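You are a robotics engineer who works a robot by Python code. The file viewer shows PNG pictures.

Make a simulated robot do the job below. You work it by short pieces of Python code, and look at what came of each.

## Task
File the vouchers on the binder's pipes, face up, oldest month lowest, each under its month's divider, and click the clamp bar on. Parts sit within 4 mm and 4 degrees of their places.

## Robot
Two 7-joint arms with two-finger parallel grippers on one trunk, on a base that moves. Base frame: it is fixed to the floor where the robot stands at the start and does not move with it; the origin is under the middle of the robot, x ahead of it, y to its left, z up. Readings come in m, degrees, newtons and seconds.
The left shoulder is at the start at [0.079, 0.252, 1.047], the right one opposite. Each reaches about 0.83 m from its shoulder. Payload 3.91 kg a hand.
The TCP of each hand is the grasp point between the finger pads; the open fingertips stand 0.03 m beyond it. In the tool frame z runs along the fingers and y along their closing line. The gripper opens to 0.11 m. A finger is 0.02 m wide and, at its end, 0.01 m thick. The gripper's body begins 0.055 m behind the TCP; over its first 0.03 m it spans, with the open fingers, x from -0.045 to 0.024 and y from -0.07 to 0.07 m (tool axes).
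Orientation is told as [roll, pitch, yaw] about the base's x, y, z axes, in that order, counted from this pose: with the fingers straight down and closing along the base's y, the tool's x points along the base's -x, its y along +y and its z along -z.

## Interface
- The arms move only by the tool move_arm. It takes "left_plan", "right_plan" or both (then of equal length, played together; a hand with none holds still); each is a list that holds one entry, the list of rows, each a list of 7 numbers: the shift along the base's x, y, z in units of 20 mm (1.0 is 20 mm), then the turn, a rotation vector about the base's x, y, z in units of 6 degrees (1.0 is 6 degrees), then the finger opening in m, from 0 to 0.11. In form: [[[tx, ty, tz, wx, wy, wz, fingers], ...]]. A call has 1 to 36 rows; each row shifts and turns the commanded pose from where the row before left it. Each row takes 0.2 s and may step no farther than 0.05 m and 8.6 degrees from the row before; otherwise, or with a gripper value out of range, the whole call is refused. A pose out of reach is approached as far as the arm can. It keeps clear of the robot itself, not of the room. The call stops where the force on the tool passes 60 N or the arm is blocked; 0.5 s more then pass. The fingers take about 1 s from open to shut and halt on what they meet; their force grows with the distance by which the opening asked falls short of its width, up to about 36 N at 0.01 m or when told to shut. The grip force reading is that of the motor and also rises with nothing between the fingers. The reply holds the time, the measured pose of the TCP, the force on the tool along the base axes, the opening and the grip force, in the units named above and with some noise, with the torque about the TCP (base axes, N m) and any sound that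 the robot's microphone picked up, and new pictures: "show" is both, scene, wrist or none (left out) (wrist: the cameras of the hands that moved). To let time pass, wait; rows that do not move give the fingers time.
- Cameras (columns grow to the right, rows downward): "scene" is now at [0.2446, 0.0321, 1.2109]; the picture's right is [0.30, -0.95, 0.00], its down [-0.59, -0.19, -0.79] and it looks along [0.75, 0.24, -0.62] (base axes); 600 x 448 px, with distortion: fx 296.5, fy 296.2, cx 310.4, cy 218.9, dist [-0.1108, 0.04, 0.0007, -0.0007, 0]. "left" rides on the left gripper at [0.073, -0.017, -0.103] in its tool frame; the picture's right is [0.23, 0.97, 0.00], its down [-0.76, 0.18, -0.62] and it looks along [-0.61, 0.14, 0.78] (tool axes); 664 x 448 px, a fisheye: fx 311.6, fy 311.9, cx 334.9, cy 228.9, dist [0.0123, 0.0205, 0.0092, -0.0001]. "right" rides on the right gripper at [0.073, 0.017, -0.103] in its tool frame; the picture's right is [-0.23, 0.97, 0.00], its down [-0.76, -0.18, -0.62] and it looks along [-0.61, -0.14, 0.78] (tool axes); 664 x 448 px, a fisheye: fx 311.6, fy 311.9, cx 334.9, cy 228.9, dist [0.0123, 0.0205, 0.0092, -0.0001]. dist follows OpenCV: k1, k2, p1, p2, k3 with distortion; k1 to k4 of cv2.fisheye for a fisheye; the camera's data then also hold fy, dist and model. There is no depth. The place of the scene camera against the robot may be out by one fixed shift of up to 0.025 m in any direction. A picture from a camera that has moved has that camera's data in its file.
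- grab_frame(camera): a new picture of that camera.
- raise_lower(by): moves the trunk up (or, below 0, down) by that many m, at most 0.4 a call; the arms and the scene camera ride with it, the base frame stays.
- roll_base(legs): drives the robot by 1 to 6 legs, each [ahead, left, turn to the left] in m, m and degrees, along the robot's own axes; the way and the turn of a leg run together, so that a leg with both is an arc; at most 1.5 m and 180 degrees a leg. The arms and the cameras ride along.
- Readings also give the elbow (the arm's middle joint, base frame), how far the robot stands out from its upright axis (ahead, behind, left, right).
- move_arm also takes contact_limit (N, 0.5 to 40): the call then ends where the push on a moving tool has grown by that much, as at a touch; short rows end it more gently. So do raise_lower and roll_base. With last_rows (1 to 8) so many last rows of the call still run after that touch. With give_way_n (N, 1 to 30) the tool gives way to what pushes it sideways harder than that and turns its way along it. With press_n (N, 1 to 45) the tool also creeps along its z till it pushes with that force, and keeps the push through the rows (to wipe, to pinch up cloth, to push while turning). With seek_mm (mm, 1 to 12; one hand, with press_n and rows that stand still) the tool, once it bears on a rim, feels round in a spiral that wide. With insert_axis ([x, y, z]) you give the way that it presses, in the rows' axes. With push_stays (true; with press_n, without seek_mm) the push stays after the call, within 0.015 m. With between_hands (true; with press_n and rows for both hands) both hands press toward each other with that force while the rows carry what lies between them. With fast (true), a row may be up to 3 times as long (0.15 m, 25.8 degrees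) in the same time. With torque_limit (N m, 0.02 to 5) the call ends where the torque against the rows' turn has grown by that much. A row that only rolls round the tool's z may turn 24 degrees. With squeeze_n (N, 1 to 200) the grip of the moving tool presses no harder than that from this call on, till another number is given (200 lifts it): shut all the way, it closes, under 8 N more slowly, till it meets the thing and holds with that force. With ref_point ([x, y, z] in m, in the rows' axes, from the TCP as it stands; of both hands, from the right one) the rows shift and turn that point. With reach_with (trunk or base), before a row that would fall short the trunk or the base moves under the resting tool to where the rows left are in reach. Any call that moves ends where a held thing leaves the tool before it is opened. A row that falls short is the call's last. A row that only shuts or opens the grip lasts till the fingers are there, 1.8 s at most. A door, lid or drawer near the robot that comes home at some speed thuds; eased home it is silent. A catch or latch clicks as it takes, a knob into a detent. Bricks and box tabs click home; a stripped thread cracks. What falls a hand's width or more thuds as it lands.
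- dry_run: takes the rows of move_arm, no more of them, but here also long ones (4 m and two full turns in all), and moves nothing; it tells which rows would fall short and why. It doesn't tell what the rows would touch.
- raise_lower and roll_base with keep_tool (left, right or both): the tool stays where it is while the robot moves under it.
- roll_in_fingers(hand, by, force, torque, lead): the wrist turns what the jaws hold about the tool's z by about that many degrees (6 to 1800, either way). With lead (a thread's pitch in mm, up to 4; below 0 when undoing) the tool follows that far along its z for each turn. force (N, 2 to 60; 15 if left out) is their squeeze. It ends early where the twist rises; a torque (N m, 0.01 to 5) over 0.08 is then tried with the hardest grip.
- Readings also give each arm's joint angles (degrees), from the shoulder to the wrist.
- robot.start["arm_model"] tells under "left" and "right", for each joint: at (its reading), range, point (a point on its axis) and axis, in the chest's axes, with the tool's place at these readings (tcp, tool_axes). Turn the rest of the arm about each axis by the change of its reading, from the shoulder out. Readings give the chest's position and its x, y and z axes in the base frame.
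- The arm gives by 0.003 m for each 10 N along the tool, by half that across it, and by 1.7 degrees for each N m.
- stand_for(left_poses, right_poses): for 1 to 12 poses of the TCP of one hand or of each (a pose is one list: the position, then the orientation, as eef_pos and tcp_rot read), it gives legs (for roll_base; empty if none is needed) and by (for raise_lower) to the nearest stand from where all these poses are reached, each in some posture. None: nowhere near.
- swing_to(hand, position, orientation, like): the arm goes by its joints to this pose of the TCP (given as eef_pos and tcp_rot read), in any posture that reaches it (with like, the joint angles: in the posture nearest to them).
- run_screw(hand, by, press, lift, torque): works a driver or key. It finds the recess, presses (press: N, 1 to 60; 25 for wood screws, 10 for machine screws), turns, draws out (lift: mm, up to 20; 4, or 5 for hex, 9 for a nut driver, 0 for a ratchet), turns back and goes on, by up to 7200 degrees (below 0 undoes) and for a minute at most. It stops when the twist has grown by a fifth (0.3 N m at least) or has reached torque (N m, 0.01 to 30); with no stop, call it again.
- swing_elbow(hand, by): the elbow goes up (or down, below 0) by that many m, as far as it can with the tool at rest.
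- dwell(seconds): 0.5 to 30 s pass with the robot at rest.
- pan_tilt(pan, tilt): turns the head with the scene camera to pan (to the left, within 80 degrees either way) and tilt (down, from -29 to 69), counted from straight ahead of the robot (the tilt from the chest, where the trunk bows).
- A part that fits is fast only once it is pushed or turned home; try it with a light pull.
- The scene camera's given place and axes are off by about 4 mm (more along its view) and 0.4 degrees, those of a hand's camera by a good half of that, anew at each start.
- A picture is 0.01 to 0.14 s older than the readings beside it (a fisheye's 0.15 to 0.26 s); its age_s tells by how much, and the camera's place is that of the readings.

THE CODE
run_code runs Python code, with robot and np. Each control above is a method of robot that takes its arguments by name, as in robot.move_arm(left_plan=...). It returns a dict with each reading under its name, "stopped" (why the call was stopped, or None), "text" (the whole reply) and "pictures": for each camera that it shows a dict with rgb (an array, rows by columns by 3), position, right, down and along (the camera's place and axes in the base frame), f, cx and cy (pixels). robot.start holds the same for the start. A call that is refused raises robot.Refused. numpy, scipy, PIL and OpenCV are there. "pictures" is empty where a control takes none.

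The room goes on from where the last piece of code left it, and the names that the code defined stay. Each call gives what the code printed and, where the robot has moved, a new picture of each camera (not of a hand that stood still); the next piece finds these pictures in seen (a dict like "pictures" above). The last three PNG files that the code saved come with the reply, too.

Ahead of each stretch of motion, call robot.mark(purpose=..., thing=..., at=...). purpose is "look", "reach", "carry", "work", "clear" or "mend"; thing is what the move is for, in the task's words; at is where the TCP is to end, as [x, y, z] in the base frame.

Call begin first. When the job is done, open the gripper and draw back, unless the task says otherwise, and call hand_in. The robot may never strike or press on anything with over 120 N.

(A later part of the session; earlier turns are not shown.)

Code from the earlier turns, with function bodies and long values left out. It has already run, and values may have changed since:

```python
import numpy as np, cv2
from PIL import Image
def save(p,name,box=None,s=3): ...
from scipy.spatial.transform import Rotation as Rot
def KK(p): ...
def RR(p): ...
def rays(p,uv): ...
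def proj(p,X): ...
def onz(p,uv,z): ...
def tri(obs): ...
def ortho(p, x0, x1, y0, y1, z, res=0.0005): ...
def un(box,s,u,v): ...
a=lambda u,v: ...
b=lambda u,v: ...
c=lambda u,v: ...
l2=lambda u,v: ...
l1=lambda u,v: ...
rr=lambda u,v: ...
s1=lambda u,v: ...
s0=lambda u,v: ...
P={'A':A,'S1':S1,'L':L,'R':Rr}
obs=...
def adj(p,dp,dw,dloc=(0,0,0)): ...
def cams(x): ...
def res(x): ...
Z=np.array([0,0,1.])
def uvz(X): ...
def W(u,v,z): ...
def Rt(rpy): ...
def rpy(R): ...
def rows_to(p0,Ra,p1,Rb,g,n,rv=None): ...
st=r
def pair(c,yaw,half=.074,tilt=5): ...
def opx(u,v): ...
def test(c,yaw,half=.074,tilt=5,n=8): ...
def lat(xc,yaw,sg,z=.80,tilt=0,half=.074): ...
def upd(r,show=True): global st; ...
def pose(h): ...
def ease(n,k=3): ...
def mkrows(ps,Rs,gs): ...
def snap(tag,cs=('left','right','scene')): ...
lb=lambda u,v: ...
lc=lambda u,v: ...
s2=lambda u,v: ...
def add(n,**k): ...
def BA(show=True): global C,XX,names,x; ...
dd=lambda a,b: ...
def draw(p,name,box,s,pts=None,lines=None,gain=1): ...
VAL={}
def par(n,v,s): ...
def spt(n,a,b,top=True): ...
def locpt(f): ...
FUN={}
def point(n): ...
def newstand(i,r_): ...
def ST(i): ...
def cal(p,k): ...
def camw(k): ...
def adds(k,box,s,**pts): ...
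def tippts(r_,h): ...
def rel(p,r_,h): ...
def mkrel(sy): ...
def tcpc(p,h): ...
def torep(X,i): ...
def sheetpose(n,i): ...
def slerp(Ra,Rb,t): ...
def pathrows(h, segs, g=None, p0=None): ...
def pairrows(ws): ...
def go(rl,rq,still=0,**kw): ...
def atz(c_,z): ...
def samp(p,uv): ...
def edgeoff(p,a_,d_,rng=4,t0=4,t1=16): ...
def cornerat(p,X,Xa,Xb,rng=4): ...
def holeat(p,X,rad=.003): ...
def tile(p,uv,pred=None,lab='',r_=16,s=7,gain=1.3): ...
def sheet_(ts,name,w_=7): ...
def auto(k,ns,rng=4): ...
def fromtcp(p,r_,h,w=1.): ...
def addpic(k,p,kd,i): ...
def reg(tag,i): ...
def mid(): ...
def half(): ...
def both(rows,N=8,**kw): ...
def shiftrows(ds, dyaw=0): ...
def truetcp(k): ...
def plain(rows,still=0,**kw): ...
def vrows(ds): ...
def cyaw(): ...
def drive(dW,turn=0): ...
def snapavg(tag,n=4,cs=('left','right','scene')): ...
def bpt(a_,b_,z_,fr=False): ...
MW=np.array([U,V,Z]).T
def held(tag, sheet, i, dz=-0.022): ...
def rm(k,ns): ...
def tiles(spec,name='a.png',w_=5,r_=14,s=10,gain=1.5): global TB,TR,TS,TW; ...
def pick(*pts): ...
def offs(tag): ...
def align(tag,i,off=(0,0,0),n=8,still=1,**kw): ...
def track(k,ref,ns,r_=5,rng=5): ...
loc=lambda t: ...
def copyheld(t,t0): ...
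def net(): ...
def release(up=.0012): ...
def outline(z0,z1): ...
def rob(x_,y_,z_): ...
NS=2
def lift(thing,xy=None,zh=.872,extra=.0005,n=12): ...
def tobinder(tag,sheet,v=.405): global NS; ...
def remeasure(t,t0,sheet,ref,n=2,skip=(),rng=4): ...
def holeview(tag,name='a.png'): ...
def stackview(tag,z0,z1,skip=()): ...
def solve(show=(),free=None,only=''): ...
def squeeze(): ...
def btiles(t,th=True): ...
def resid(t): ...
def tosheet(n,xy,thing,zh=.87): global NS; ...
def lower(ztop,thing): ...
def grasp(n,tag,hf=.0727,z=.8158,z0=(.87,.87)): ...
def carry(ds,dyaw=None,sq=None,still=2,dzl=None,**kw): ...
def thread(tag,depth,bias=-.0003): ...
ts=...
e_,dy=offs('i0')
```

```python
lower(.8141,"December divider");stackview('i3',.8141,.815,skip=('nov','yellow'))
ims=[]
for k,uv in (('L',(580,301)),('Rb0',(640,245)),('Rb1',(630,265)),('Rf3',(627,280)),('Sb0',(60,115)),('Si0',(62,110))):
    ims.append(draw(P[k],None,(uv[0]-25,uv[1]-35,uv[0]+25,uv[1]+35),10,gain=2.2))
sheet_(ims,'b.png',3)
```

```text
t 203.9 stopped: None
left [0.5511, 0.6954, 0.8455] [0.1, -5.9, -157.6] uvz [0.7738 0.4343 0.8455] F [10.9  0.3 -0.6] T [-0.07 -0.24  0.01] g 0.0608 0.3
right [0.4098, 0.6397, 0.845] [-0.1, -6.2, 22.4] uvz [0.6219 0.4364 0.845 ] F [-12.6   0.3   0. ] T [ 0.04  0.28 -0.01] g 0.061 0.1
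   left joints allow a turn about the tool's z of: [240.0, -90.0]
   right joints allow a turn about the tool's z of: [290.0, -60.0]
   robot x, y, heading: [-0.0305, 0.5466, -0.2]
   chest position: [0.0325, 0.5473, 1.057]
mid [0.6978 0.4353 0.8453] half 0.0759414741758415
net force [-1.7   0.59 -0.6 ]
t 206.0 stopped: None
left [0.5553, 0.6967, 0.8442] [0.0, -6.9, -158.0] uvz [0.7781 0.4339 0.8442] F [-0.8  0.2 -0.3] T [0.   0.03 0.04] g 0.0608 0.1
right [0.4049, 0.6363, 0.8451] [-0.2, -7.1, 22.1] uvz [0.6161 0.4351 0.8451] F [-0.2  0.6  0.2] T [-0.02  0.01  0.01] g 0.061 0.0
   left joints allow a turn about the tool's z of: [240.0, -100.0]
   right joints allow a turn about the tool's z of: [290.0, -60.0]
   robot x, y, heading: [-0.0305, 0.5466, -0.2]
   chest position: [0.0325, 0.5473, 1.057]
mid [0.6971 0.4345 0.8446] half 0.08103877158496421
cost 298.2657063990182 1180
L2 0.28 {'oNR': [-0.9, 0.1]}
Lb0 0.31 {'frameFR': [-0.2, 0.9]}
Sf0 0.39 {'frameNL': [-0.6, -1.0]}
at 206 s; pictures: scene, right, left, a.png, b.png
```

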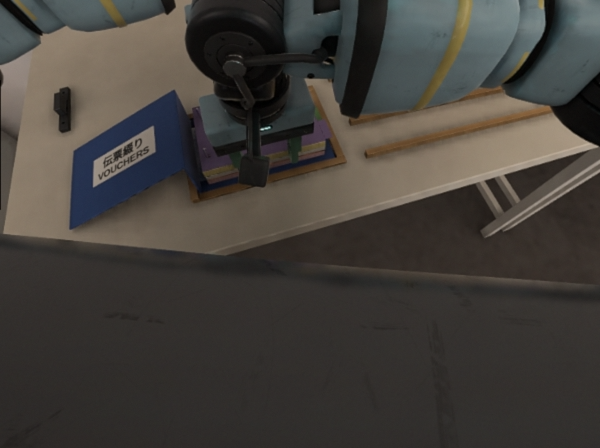

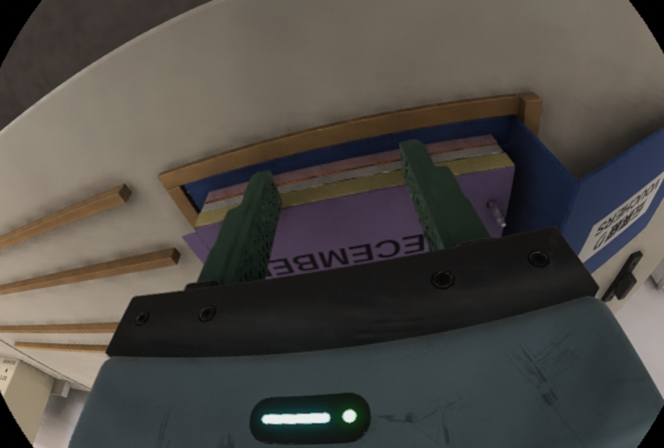

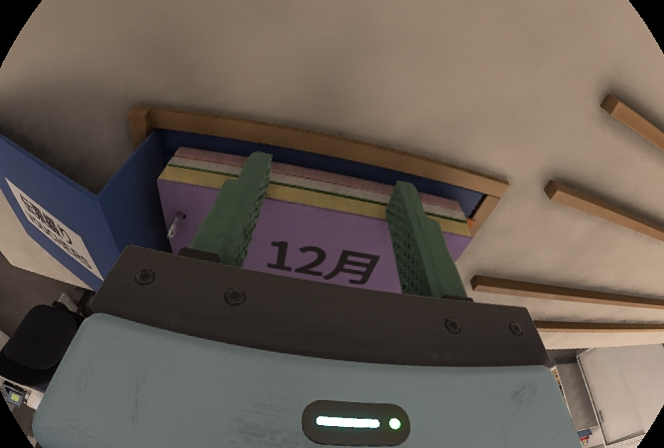

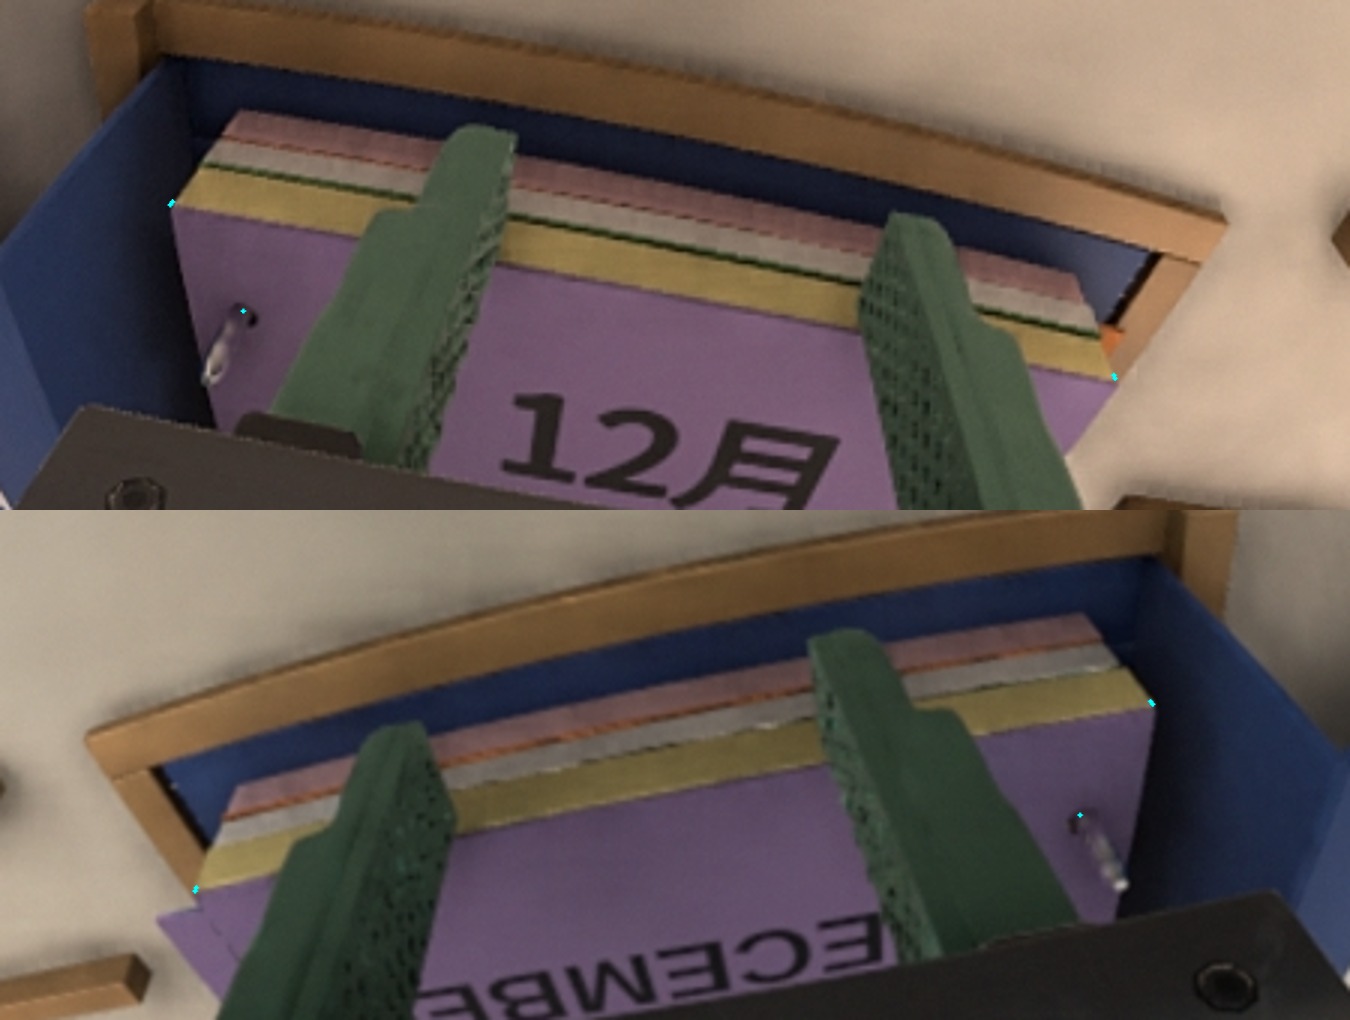

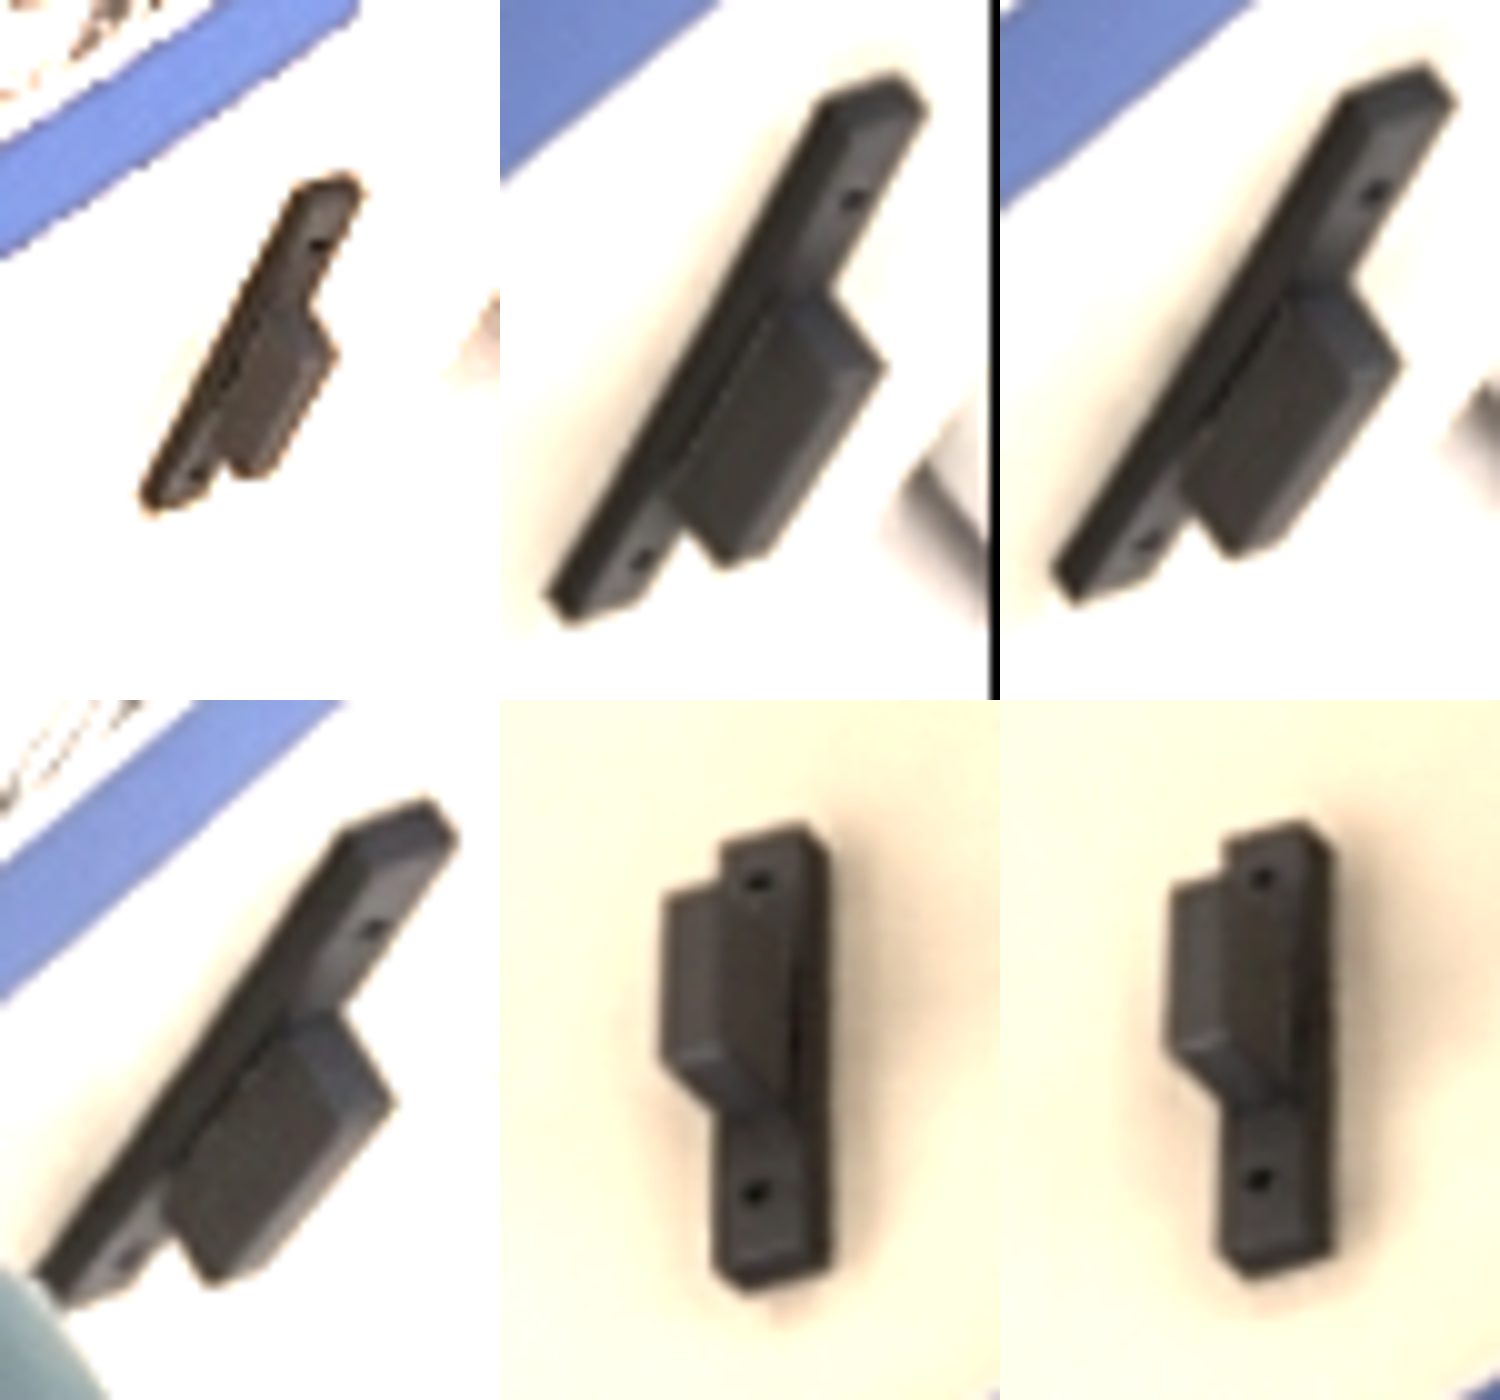

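```python
par('bar',[.85,.78,0,.78],[.1,.1,20,.003]);par('bard',[.058,.009,.01,.022,.006,.034],.02)
def barloc(f):
    hl,hw,t,tl,tw,H=VAL['bard'];pt=VAL['dims'][2]/2
    if f[0]=='h': return np.array([pt*(1 if f[1]=='1' else -1),0,0 if f.endswith('b') else t])
    sa=1 if f[1]=='F' else -1;sb=1 if f[2]=='L' else -1
    return np.array({'t':[sa*hl,sb*hw,t],'b':[sa*hl,sb*hw,0],'T':[sa*tl,sb*tw,H],'r':[sa*tl,sb*tw,t]}[f[0]])
BF=['h0','h1','h0b','h1b']+[a_+b_+c_ for a_ in 'tbTr' for b_ in 'NF' for c_ in 'LR']
def barw(f):
    u,v,yw,z=VAL['bar'];return MW@(np.array([u,v,z])+Rot.from_rotvec([0,0,yw],degrees=True).apply(barloc(f)))
for f in BF: FUN['bar'+f]=lambda f=f:barw(f)
def addb(k,uv,i,**pts):
    for f,(u,v) in pts.items(): add('bar'+f,**{k:un((uv[0]-25,uv[1]-35),10,u-500*(i%3),v-700*(i//3))})
addb('L',(580,301),0,h0=(318,246),h1=(196,472),TNL=(340,353),tNL=(364,190))
addb('Rb0',(640,245),1,h0=(853,200),h1=(641,559),tNL=(932,108),bNL=(898,70),bNR=(820,95),bFR=(543,594),tFR=(570,629),tFL=(636,604),TNL=(891,365),TFR=(723,573),TFL=(768,555))
addb('Rb1',(630,265),2,h0=(1374,192),h1=(1146,542),tNL=(1461,101),bNL=(1426,58),bNR=(1343,88),bFR=(1048,569),tFR=(1074,609),tFL=(1146,581),TNL=(1406,362),TFR=(1231,564),TFL=(1278,543))
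addb('Rf3',(627,280),3,h0=(374,929),tNL=(461,838),bNL=(431,793),bNR=(343,825),TNL=(401,1101),TFR=(211,1291))
addb('Sb0',(60,115),4,h1=(759,880),h0=(756,1193),tFL=(720,841),tFR=(806,818),bFR=(831,851),bNR=(834,1269),bNL=(744,1298),tNL=(712,1268),TFL=(663,896),TNL=(659,1057))
addb('Si0',(62,110),5,h1=(1262,878),h0=(1259,1180),tFL=(1222,840),tFR=(1306,817),bNR=(1337,1256),bNL=(1248,1284),tNL=(1217,1252),TFL=(1170,886),TNL=(1164,1046))
h0=uvz(onz(camw('Sb0'),[obs['barh0']['Sb0'],obs['barh1']['Sb0']],.79));print(h0)
VAL['bar'][:3]=[*h0.mean(0)[:2],np.degrees(np.arctan2(*(h0[1]-h0[0])[1::-1]))]
solve(show=['bar','bard'],free=['bar','bard'])
solve(show=['bar','bard','bin','ztip','cl','cr','dims','spine','st12'])
print(st['left_joint angles'],st['right_joint angles'])
```

```text
[[0.8332 0.7564 0.79  ]
 [0.9129 0.7613 0.79  ]]
cost 336.19035378546664 1282
bar [0.876  0.7611 3.4104 0.7797] +- [0.0003 0.0003 0.1527 0.0003]
bard [0.0545 0.0076 0.0075 0.0209 0.0048 0.0231] +- [0.0002 0.0001 0.0002 0.0002 0.0002 0.0002]
L 0.64 {'barh0': [0.6, -1.0], 'barh1': [0.9, -1.0], 'bartNL': [1.2, -0.8]}
L2 0.28 {'oNR': [-0.9, 0.1]}
Lb0 0.31 {'frameFR': [-0.2, 0.9]}
Sf0 0.39 {'frameNL': [-0.6, -1.0]}
cost 367.5753083765983 1282
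cl [ 0.001  -0.0006  0.0008  0.0018 -0.0018 -0.001 ] +- [0.0009 0.001  0.0011 0.0008 0.0009 0.0008]
cr [-0.0013 -0.0009  0.0031 -0.0015  0.0022  0.0029] +- [0.001  0.0012 0.001  0.0007 0.0008 0.0008]
dims [0.1813 0.1272 0.0796 0.0119] +- [0.0004 0.0003 0.0002 0.    ]
bin [ 0.6967  0.5136 -0.0544] +- [0.0011 0.0012 0.1131]
ztip [0.8334] +- [0.0009]
spine [0.0743 0.028  0.8462] +- [0.0003 0.0003 0.001 ]
st12 [ 0.0002 -0.0016  0.0005] +- [0.0011 0.0015 0.0012]
bar [0.8773 0.7605 3.3379 0.7799] +- [0.0018 0.0019 0.1889 0.0012]
bard [0.0545 0.0076 0.0075 0.021  0.0048 0.0231] +- [0.0003 0.0001 0.0002 0.0002 0.0002 0.0002]
L 0.42 {'frameNR': [0.2, 1.2]}
Lb0 0.31 {'frameFR': [-0.2, 1.0]}
Sb0 0.3 {'Hb0NL': [0.9, -0.1]}
Sf0 0.39 {'frameNL': [-0.5, -1.1]}
[115.5, 26.6, -80.1, 77.6, -91.4, 96.8, 72.8] [119.1, 1.2, -88.2, 96.7, -100.6, 90.1, -107.0]
at 206 s; pictures: none, as the robot has not moved
```

```python
def Wr(u,v,z): return torep(W(u,v,z),NS)
bu,bv,byw,bz=VAL['bar'];Rbar=Rt([0,0,22.3+byw+90])
pL,RL=pose('left');pR,RRr=pose('right')
rl=pathrows('left',[(Wr(.80,.44,.885),RL,2),(Wr(.845,.58,.90),slerp(RL,Rbar,.45),5),(Wr(bu,bv-.02,.885),slerp(RL,Rbar,.9),5),(Wr(bu,bv,.852),Rbar,2)])
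rq=pathrows('right',[(Wr(.60,.43,.875),RRr,2),(Wr(.575,.34,.895),RRr,6),(Wr(.575,.34,.895),RRr,6)])
robot.mark(purpose="reach",thing="clamp bar",at=list(Wr(bu,bv,.818)))
go(rl,rq,still=1)
o=snapavg('k0',3);reg('k0',NS)
draw(camw('Lk0'),'a.png',(210,90,480,230),5.5,[point('bar'+f) for f in BF],gain=1.8);
```

```text
t 209.6 stopped: None
left [0.5224, 1.0369, 0.8489] [0.0, -0.2, 115.6] uvz [0.8768 0.7611 0.8489] F [ 0.3 -0.7 -0.1] T [-0.03 -0.03 -0.01] g 0.0608 0.0
right [0.4009, 0.533, 0.8942] [-0.1, -7.0, 22.1] uvz [0.5732 0.341  0.8942] F [ 0.7 -0.2 -0.6] T [0.02 0.   0.04] g 0.061 0.1
   left joints allow a turn about the tool's z of: [120.0, -220.0]
   right joints allow a turn about the tool's z of: [280.0, -60.0]
   robot x, y, heading: [-0.0305, 0.5466, -0.2]
   chest position: [0.0326, 0.5473, 1.0568]
at 210 s; pictures: scene, right, left, a.png
```

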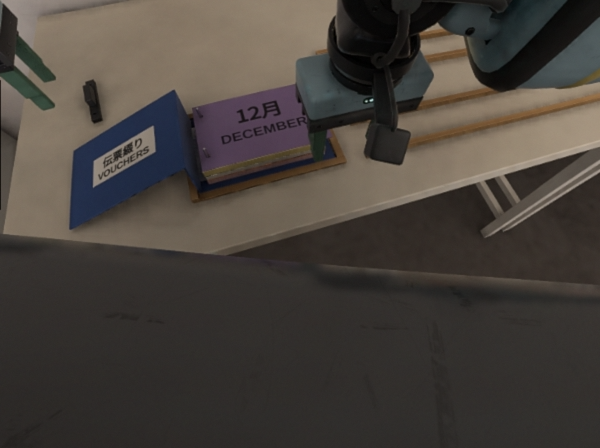

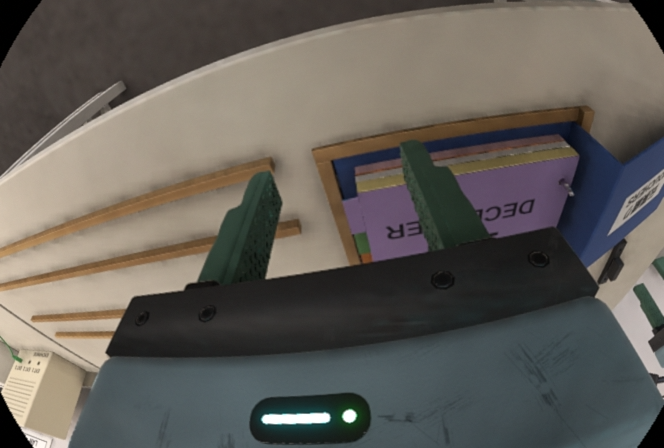

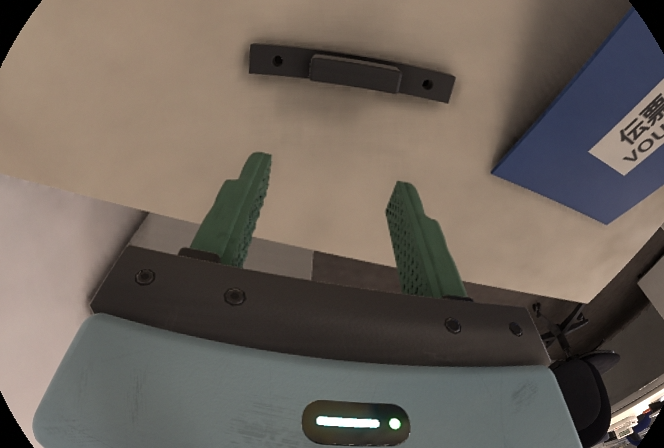

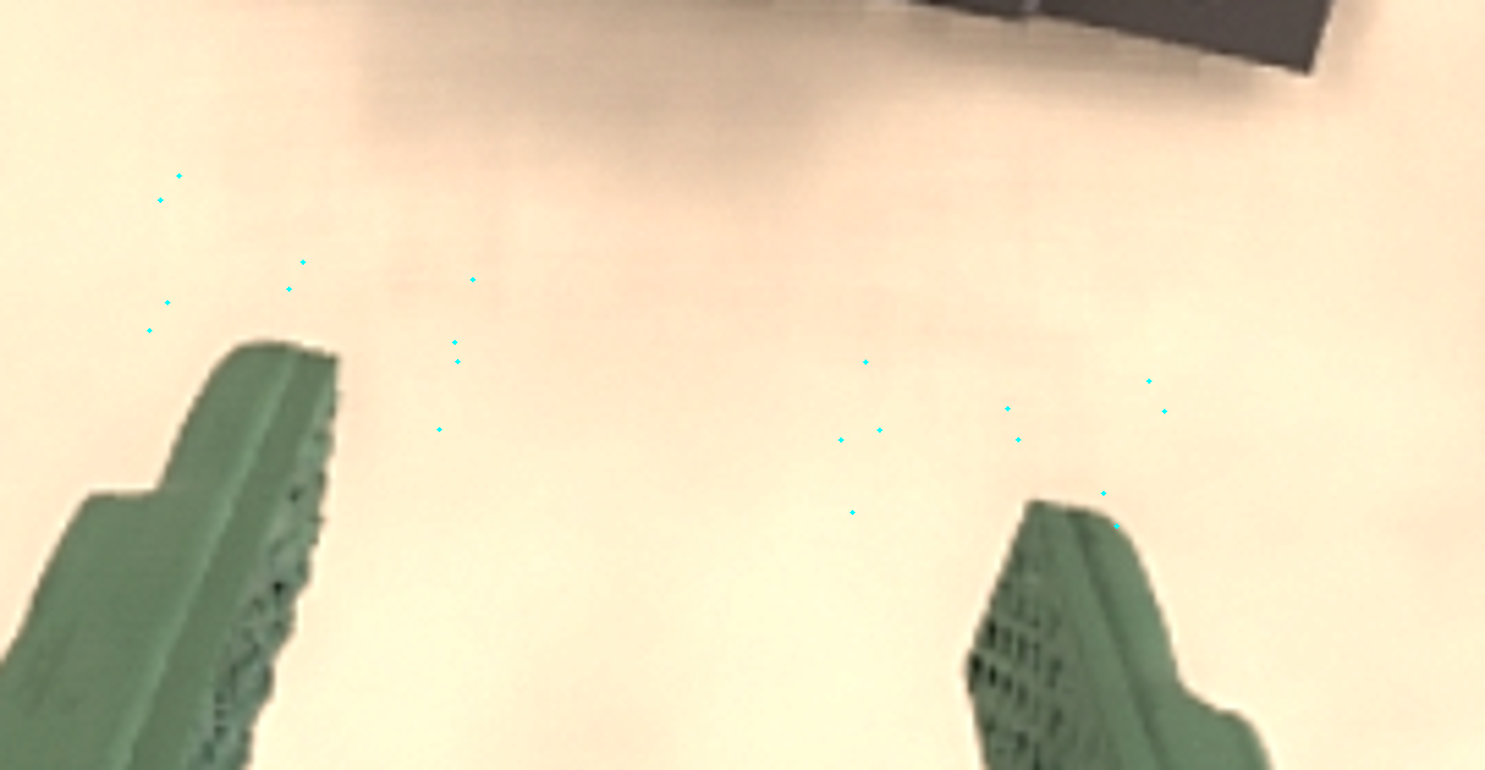

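```python
addpic('Sk0',o['scene'],'s',NS)
draw(camw('Lk0'),'a.png',(235,25,475,125),6.4,gain=2.2)
ims=[draw(P[k],None,(uv[0]-25,uv[1]-35,uv[0]+25,uv[1]+35),10,gain=2.2) for k,uv in (('Sk0',(93,101)),('Rk0',(613,261)))]
sheet_(ims,'b.png',3)
```

```text
at 210 s; pictures: a.png, b.png
```

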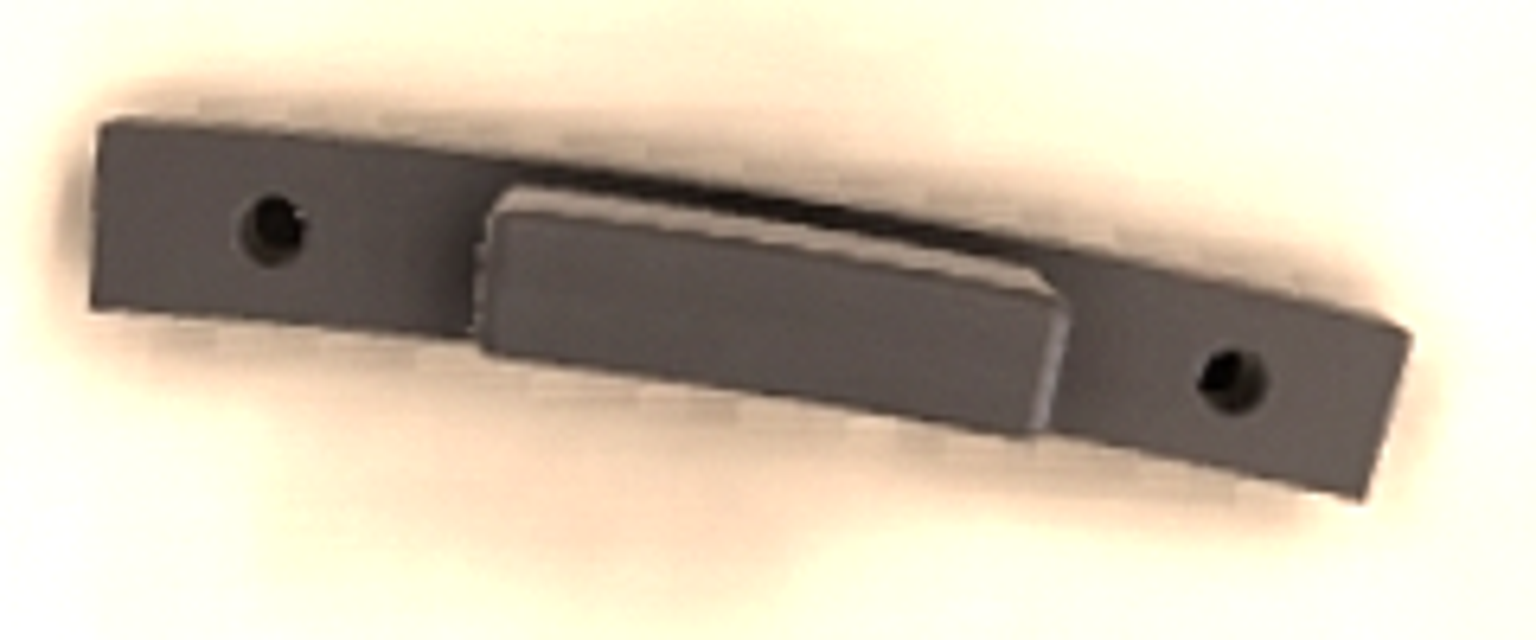

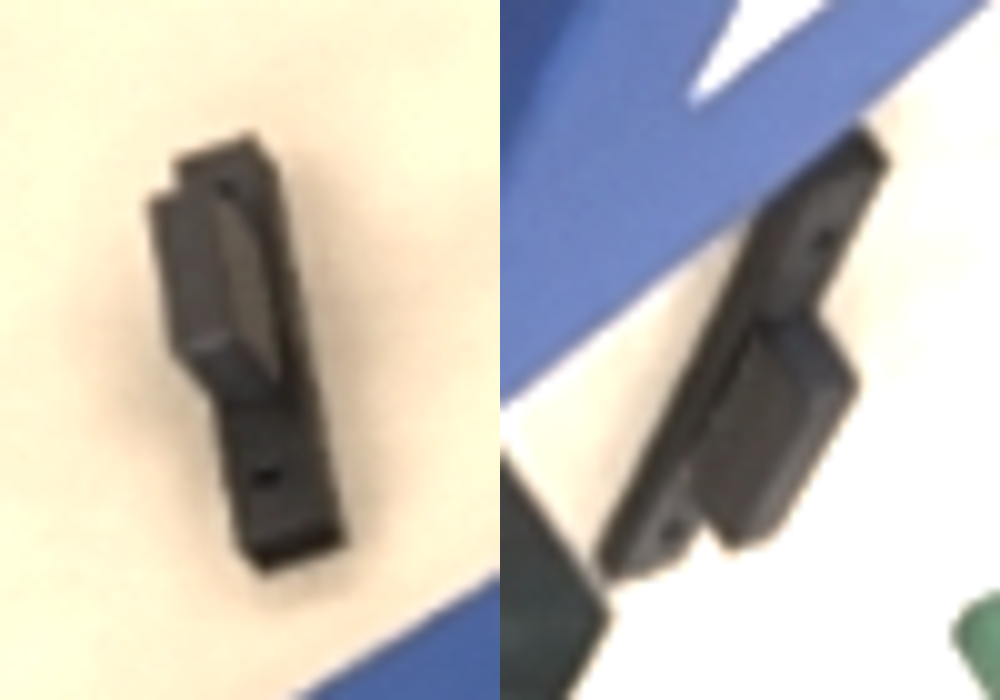

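```python
def barpose(nm,v,s):
    par(nm,v,s)
    for f in BF: FUN[nm+f]=lambda f=f:MW@(VAL[nm][:3]+Rot.from_rotvec(VAL[nm][3:],degrees=True).apply(barloc(f)))
barpose('Bk0',[.875,.72,.78,0,0,6],[.05,.05,.001,.1,.1,20])
adds('Lk0',(235,25),6.4,Bk0h1=(272,231),Bk0h0=(1233,382),Bk0tFR=(97,128),Bk0tFL=(88,309),Bk0tNR=(1416,336),Bk0tNL=(1365,504))
adds('Sk0',(68,66),10,Bk0h1=(225,187),Bk0h0=(266,474),Bk0tFL=(171,158),Bk0tFR=(254,130),Bk0bNR=(351,546),Bk0bNL=(261,577))
adds('Rk0',(588,226),10,Bk0h0=(324,238),Bk0h1=(171,530),Bk0tNL=(393,162),Bk0bFR=(94,558))
ts=track('Sk0','Si0','labN labF frameNR frameNL',3,4)+track('Rk0','Rb0','frameNR spineN frameNL labF tip0',5,5);sheet_(ts,'a.png')
solve(show=['Bk0'],free=['Bk0'])
solve(show=['Bk0','bard'],free=['Bk0','bard','bar']+loc('k0'));resid('k0');print(uvz(truetcp('Lk0')[0]),rpy(truetcp('Lk0')[1]),[VAL[k]*1000 for k in loc('k0')])
```

```text
cost 386.90453466865165 1330
Bk0 [ 0.8792  0.7095  0.7796 -0.0106 -0.0177  8.2284] +- [0.0001 0.0001 0.0002 0.1    0.0956 0.1012]
L 0.42 {'frameNR': [0.2, 1.2]}
Lb0 0.31 {'frameFR': [-0.2, 1.0]}
Sb0 0.3 {'Hb0NL': [0.9, -0.1]}
Sf0 0.39 {'frameNL': [-0.5, -1.1]}
Rk0 0.85 {'frameNR': [2.4, -0.1], 'labF': [-0.8, 1.4], 'tip0': [1.1, 1.1], 'frameNL': [0.8, 2.2], 'Bk0h1': [1.1, -0.0], 'Bk0h0': [1.0, 0.1], 'Bk0tNL': [1.1, 0.0]}
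Sk0 0.63 {'Bk0h1': [-1.0, 1.2], 'Bk0bNR': [-1.0, 0.6]}
cost 332.43892484420167 1330
Bk0 [ 0.8803  0.7079  0.78    0.0011 -0.0299  8.19  ] +- [0.0007 0.0006 0.0005 0.0998 0.0946 0.1018]
bard [0.0545 0.0077 0.0075 0.021  0.0048 0.0231] +- [0.0001 0.0001 0.0002 0.0002 0.0002 0.0002]
L 0.42 {'frameNR': [0.2, 1.2]}
Lb0 0.31 {'frameFR': [-0.2, 1.0]}
Sb0 0.3 {'Hb0NL': [0.9, -0.1]}
Sf0 0.39 {'frameNL': [-0.5, -1.1]}
Rk0 0.4 {'labF': [-1.0, 0.4]}
{'Bk0h1': [0.2, 0.1], 'Bk0h0': [0.0, 0.2], 'Bk0tFR': [0.1, -0.2], 'Bk0tFL': [0.0, 0.0], 'Bk0tNR': [-0.1, 0.2], 'Bk0tNL': [0.2, -0.0], 'frameNR': [0.1, -0.8], 'labF': [-1.0, 0.4], 'tip0': [0.4, -0.1], 'frameNL': [-0.1, 0.6], 'Bk0bFR': [-0.3, -0.3]}
[0.8774 0.7584 0.8501] [ -0.0469  -0.1838 115.6727] [array([ 0.2427, -0.1229,  0.0589, -0.6146, -1.2066, -1.6982]), array([ 0.1474, -0.3919,  2.46  ,  1.6192,  0.3758,  0.8764]), array([-0.124 ,  0.058 ,  0.0223,  0.0531, -0.2156,  0.1683])]
at 210 s; pictures: a.png
```

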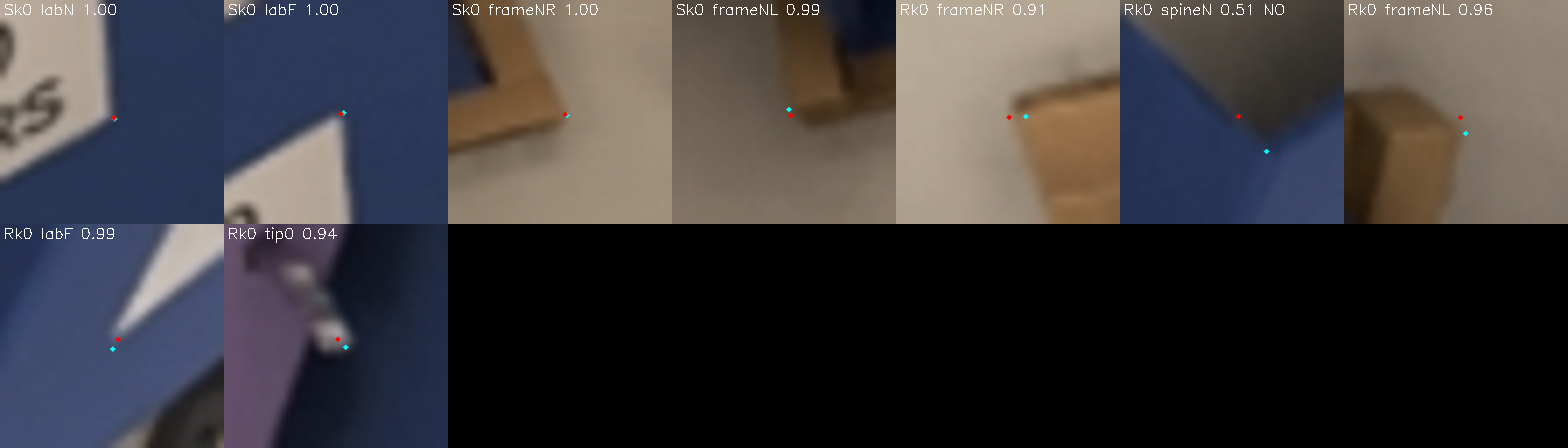

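```python
def goL(rows,still=0,**kw):
    rows=rows+[[0]*6+[rows[-1][6]]]*still
    t=robot.dry_run(left_plan=[rows])['text']
    if not t.startswith('every'): raise RuntimeError(t)
    return upd(robot.move_arm(left_plan=[rows],**kw))
bu,bv=VAL['Bk0'][:2];byw=VAL['Bk0'][5];Rbar=Rt([0,0,22.3+byw+90])
robot.mark(purpose="reach",thing="clamp bar",at=list(Wr(bu,bv,.818)))
goL(pathrows('left',[(Wr(bu,bv,.839),Rbar,4),(Wr(bu,bv,.821),Rbar,3)],g=.054,p0=(torep(truetcp('Lk0')[0],NS),pose('left')[1])),still=1)
o=snapavg('k1',2,('left',));reg('k1',NS)
draw(camw('Lk1'),'a.png',(190,120,490,260),5,[point('Bk0'+f) for f in BF],gain=1.8);
```

```text
t 211.7 stopped: None
left [0.547, 0.9919, 0.822] [0.3, 0.2, 120.2] uvz [0.8825 0.7102 0.822 ] F [-0.2 -0.   0.3] T [-0.01  0.05  0.01] g 0.0537 0.0
right [0.4008, 0.5329, 0.8942] [-0.1, -7.0, 22.1] uvz [0.573  0.341  0.8942] F [ 0.3 -0.1 -0.7] T [ 0.01 -0.01  0.02] g 0.061 0.0
   left joints allow a turn about the tool's z of: [130.0, -210.0]
   robot x, y, heading: [-0.0305, 0.5466, -0.2]
   chest position: [0.0326, 0.5473, 1.0568]
at 212 s; pictures: scene, left, a.png
```

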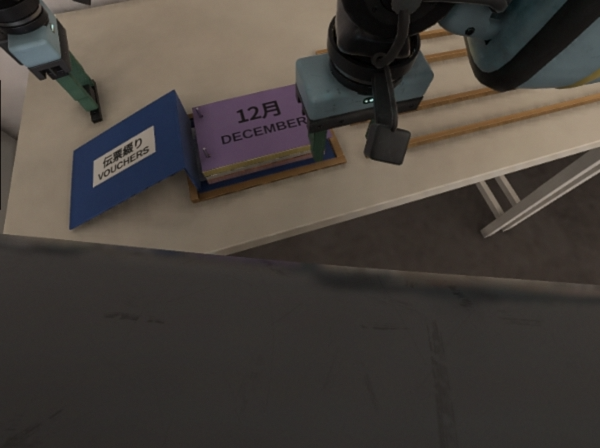

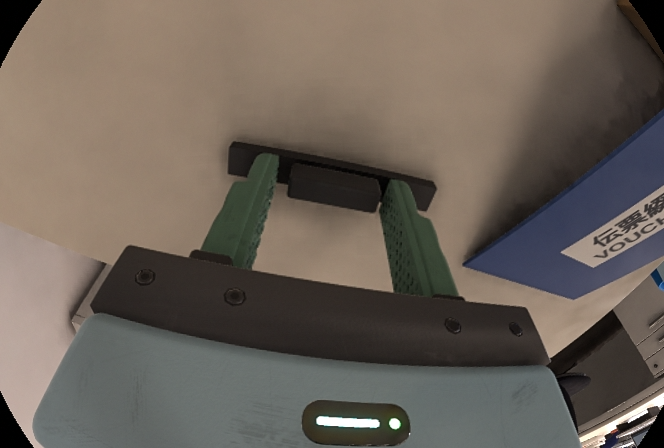

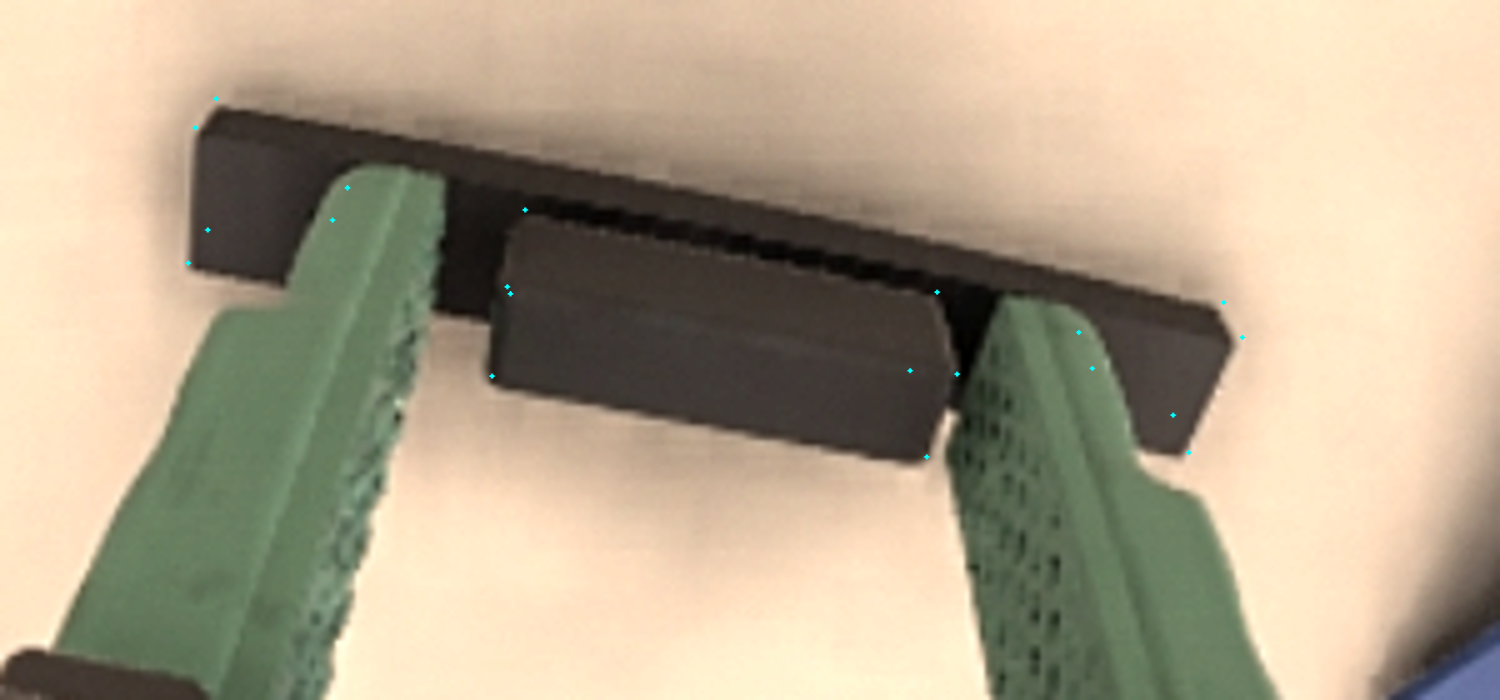

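```python
def lrows(ds,g,dyaw=0): return [[float(v) for v in np.array(d_)/.02]+[0,0,float(dyaw/6/len(ds)),g] for d_ in ds]
goL(lrows([W(-.001,0,-.002),W(-.001,0,-.0018)],.054,.3)+[[0,0,0,0,0,0,.028]],still=1)
o=snapavg('k2',2,('left',));reg('k2',NS)
draw(camw('Lk2'),'a.png',(190,120,490,260),5,[point('Bk0'+f) for f in BF],gain=1.8);
```

```text
t 213.1 stopped: None
left [0.5447, 0.9912, 0.8187] [0.3, 0.2, 120.9] uvz [0.8801 0.7104 0.8187] F [ 0.1 -0.4  0.8] T [-0.03 -0.04  0.02] g 0.0429 35.8
right [0.4008, 0.5329, 0.8942] [-0.1, -7.0, 22.1] uvz [0.573  0.341  0.8942] F [ 0.5  0.1 -0.5] T [ 0.01  0.01 -0.01] g 0.061 0.0
   left_mean force: [0.03, -0.09, 0.18]
   right_mean force: [-0.6, 0.18, 0.0]
   left joints allow a turn about the tool's z of: [130.0, -210.0]
   robot x, y, heading: [-0.0305, 0.5466, -0.2]
   chest position: [0.0326, 0.5473, 1.0568]
at 213 s; pictures: scene, left, a.png
```

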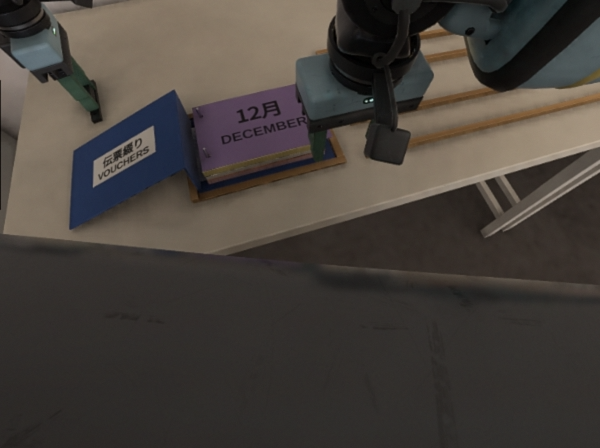

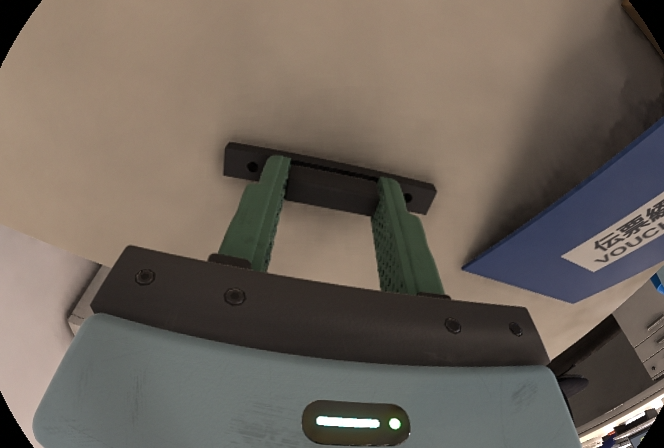

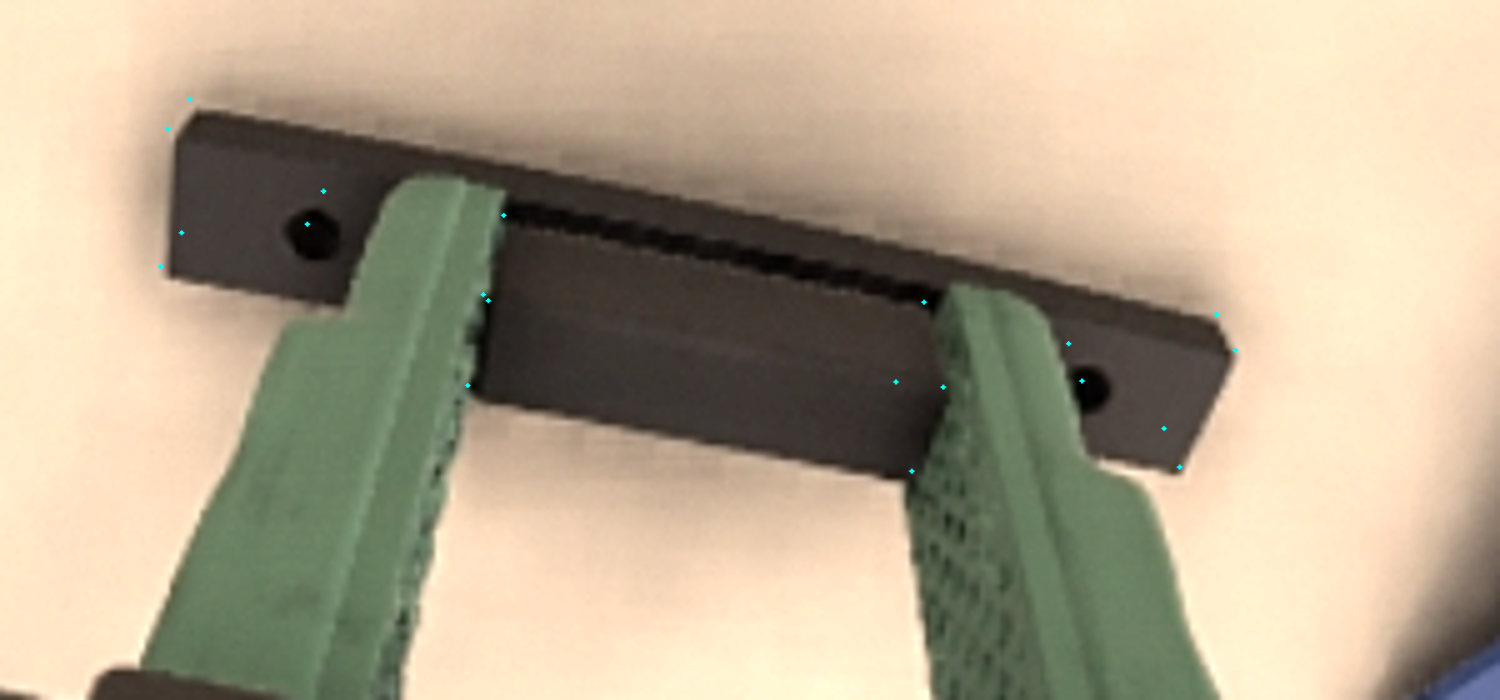

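```python
robot.mark(purpose="carry",thing="clamp bar",at=list(Wr(.6967,.5136,.8537)))
pL,RL=pose('left');Rg=Rot.from_rotvec([0,0,VAL['bin'][2]-8.2],degrees=True).as_matrix()@RL
goL(pathrows('left',[(pL+Z*.045,RL,3),(Wr(.79,.615,.908),slerp(RL,Rg,.5),5),(Wr(.705,.523,.906),Rg,5),(Wr(.6967,.5145,.896),Rg,2)],g=.028),still=2)
o=snapavg('m0',3);reg('m0',NS);addpic('Sm0',o['scene'],'s',NS)
def heldbar(t):
    m=uvz(truetcp('L'+t)[0]);barpose('B'+t,[m[0],m[1],m[2]-.0387,0,0,0],[.005,.005,.0015,.4,.6,3])
heldbar('m0')
pts=[point('Bm0'+f) for f in BF]+[point('tip0'),point('tip1')]
draw(camw('Lm0'),'a.png',(190,90,490,230),5,pts,gain=1.8)
Image.fromarray(np.hstack([draw(camw('Rm0'),None,(530,130,640,260),7,pts,gain=1.8),draw(camw('Sm0'),None,(140,50,250,180),7,pts,gain=1.8)])).save('b.png')
```

```text
t 217.0 stopped: None
left [0.4504, 0.7406, 0.8961] [0.0, 0.1, 112.4] uvz [0.6977 0.5143 0.8961] F [-0.2 -0.2 -0.5] T [0.   0.01 0.01] g 0.0429 36.1
right [0.4009, 0.533, 0.8942] [-0.1, -7.0, 22.1] uvz [0.5732 0.341  0.8942] F [ 0.4  0.8 -0.9] T [ 0.   -0.04  0.01] g 0.061 0.0
   left_mean force: [0.29, -0.1, 0.08]
   right_mean force: [-0.08, 0.02, -0.07]
   left joints allow a turn about the tool's z of: [170.0, -170.0]
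   robot x, y, heading: [-0.0305, 0.5466, -0.2]
   chest position: [0.0325, 0.5473, 1.0574]
at 217 s; pictures: scene, left, a.png, b.png
```

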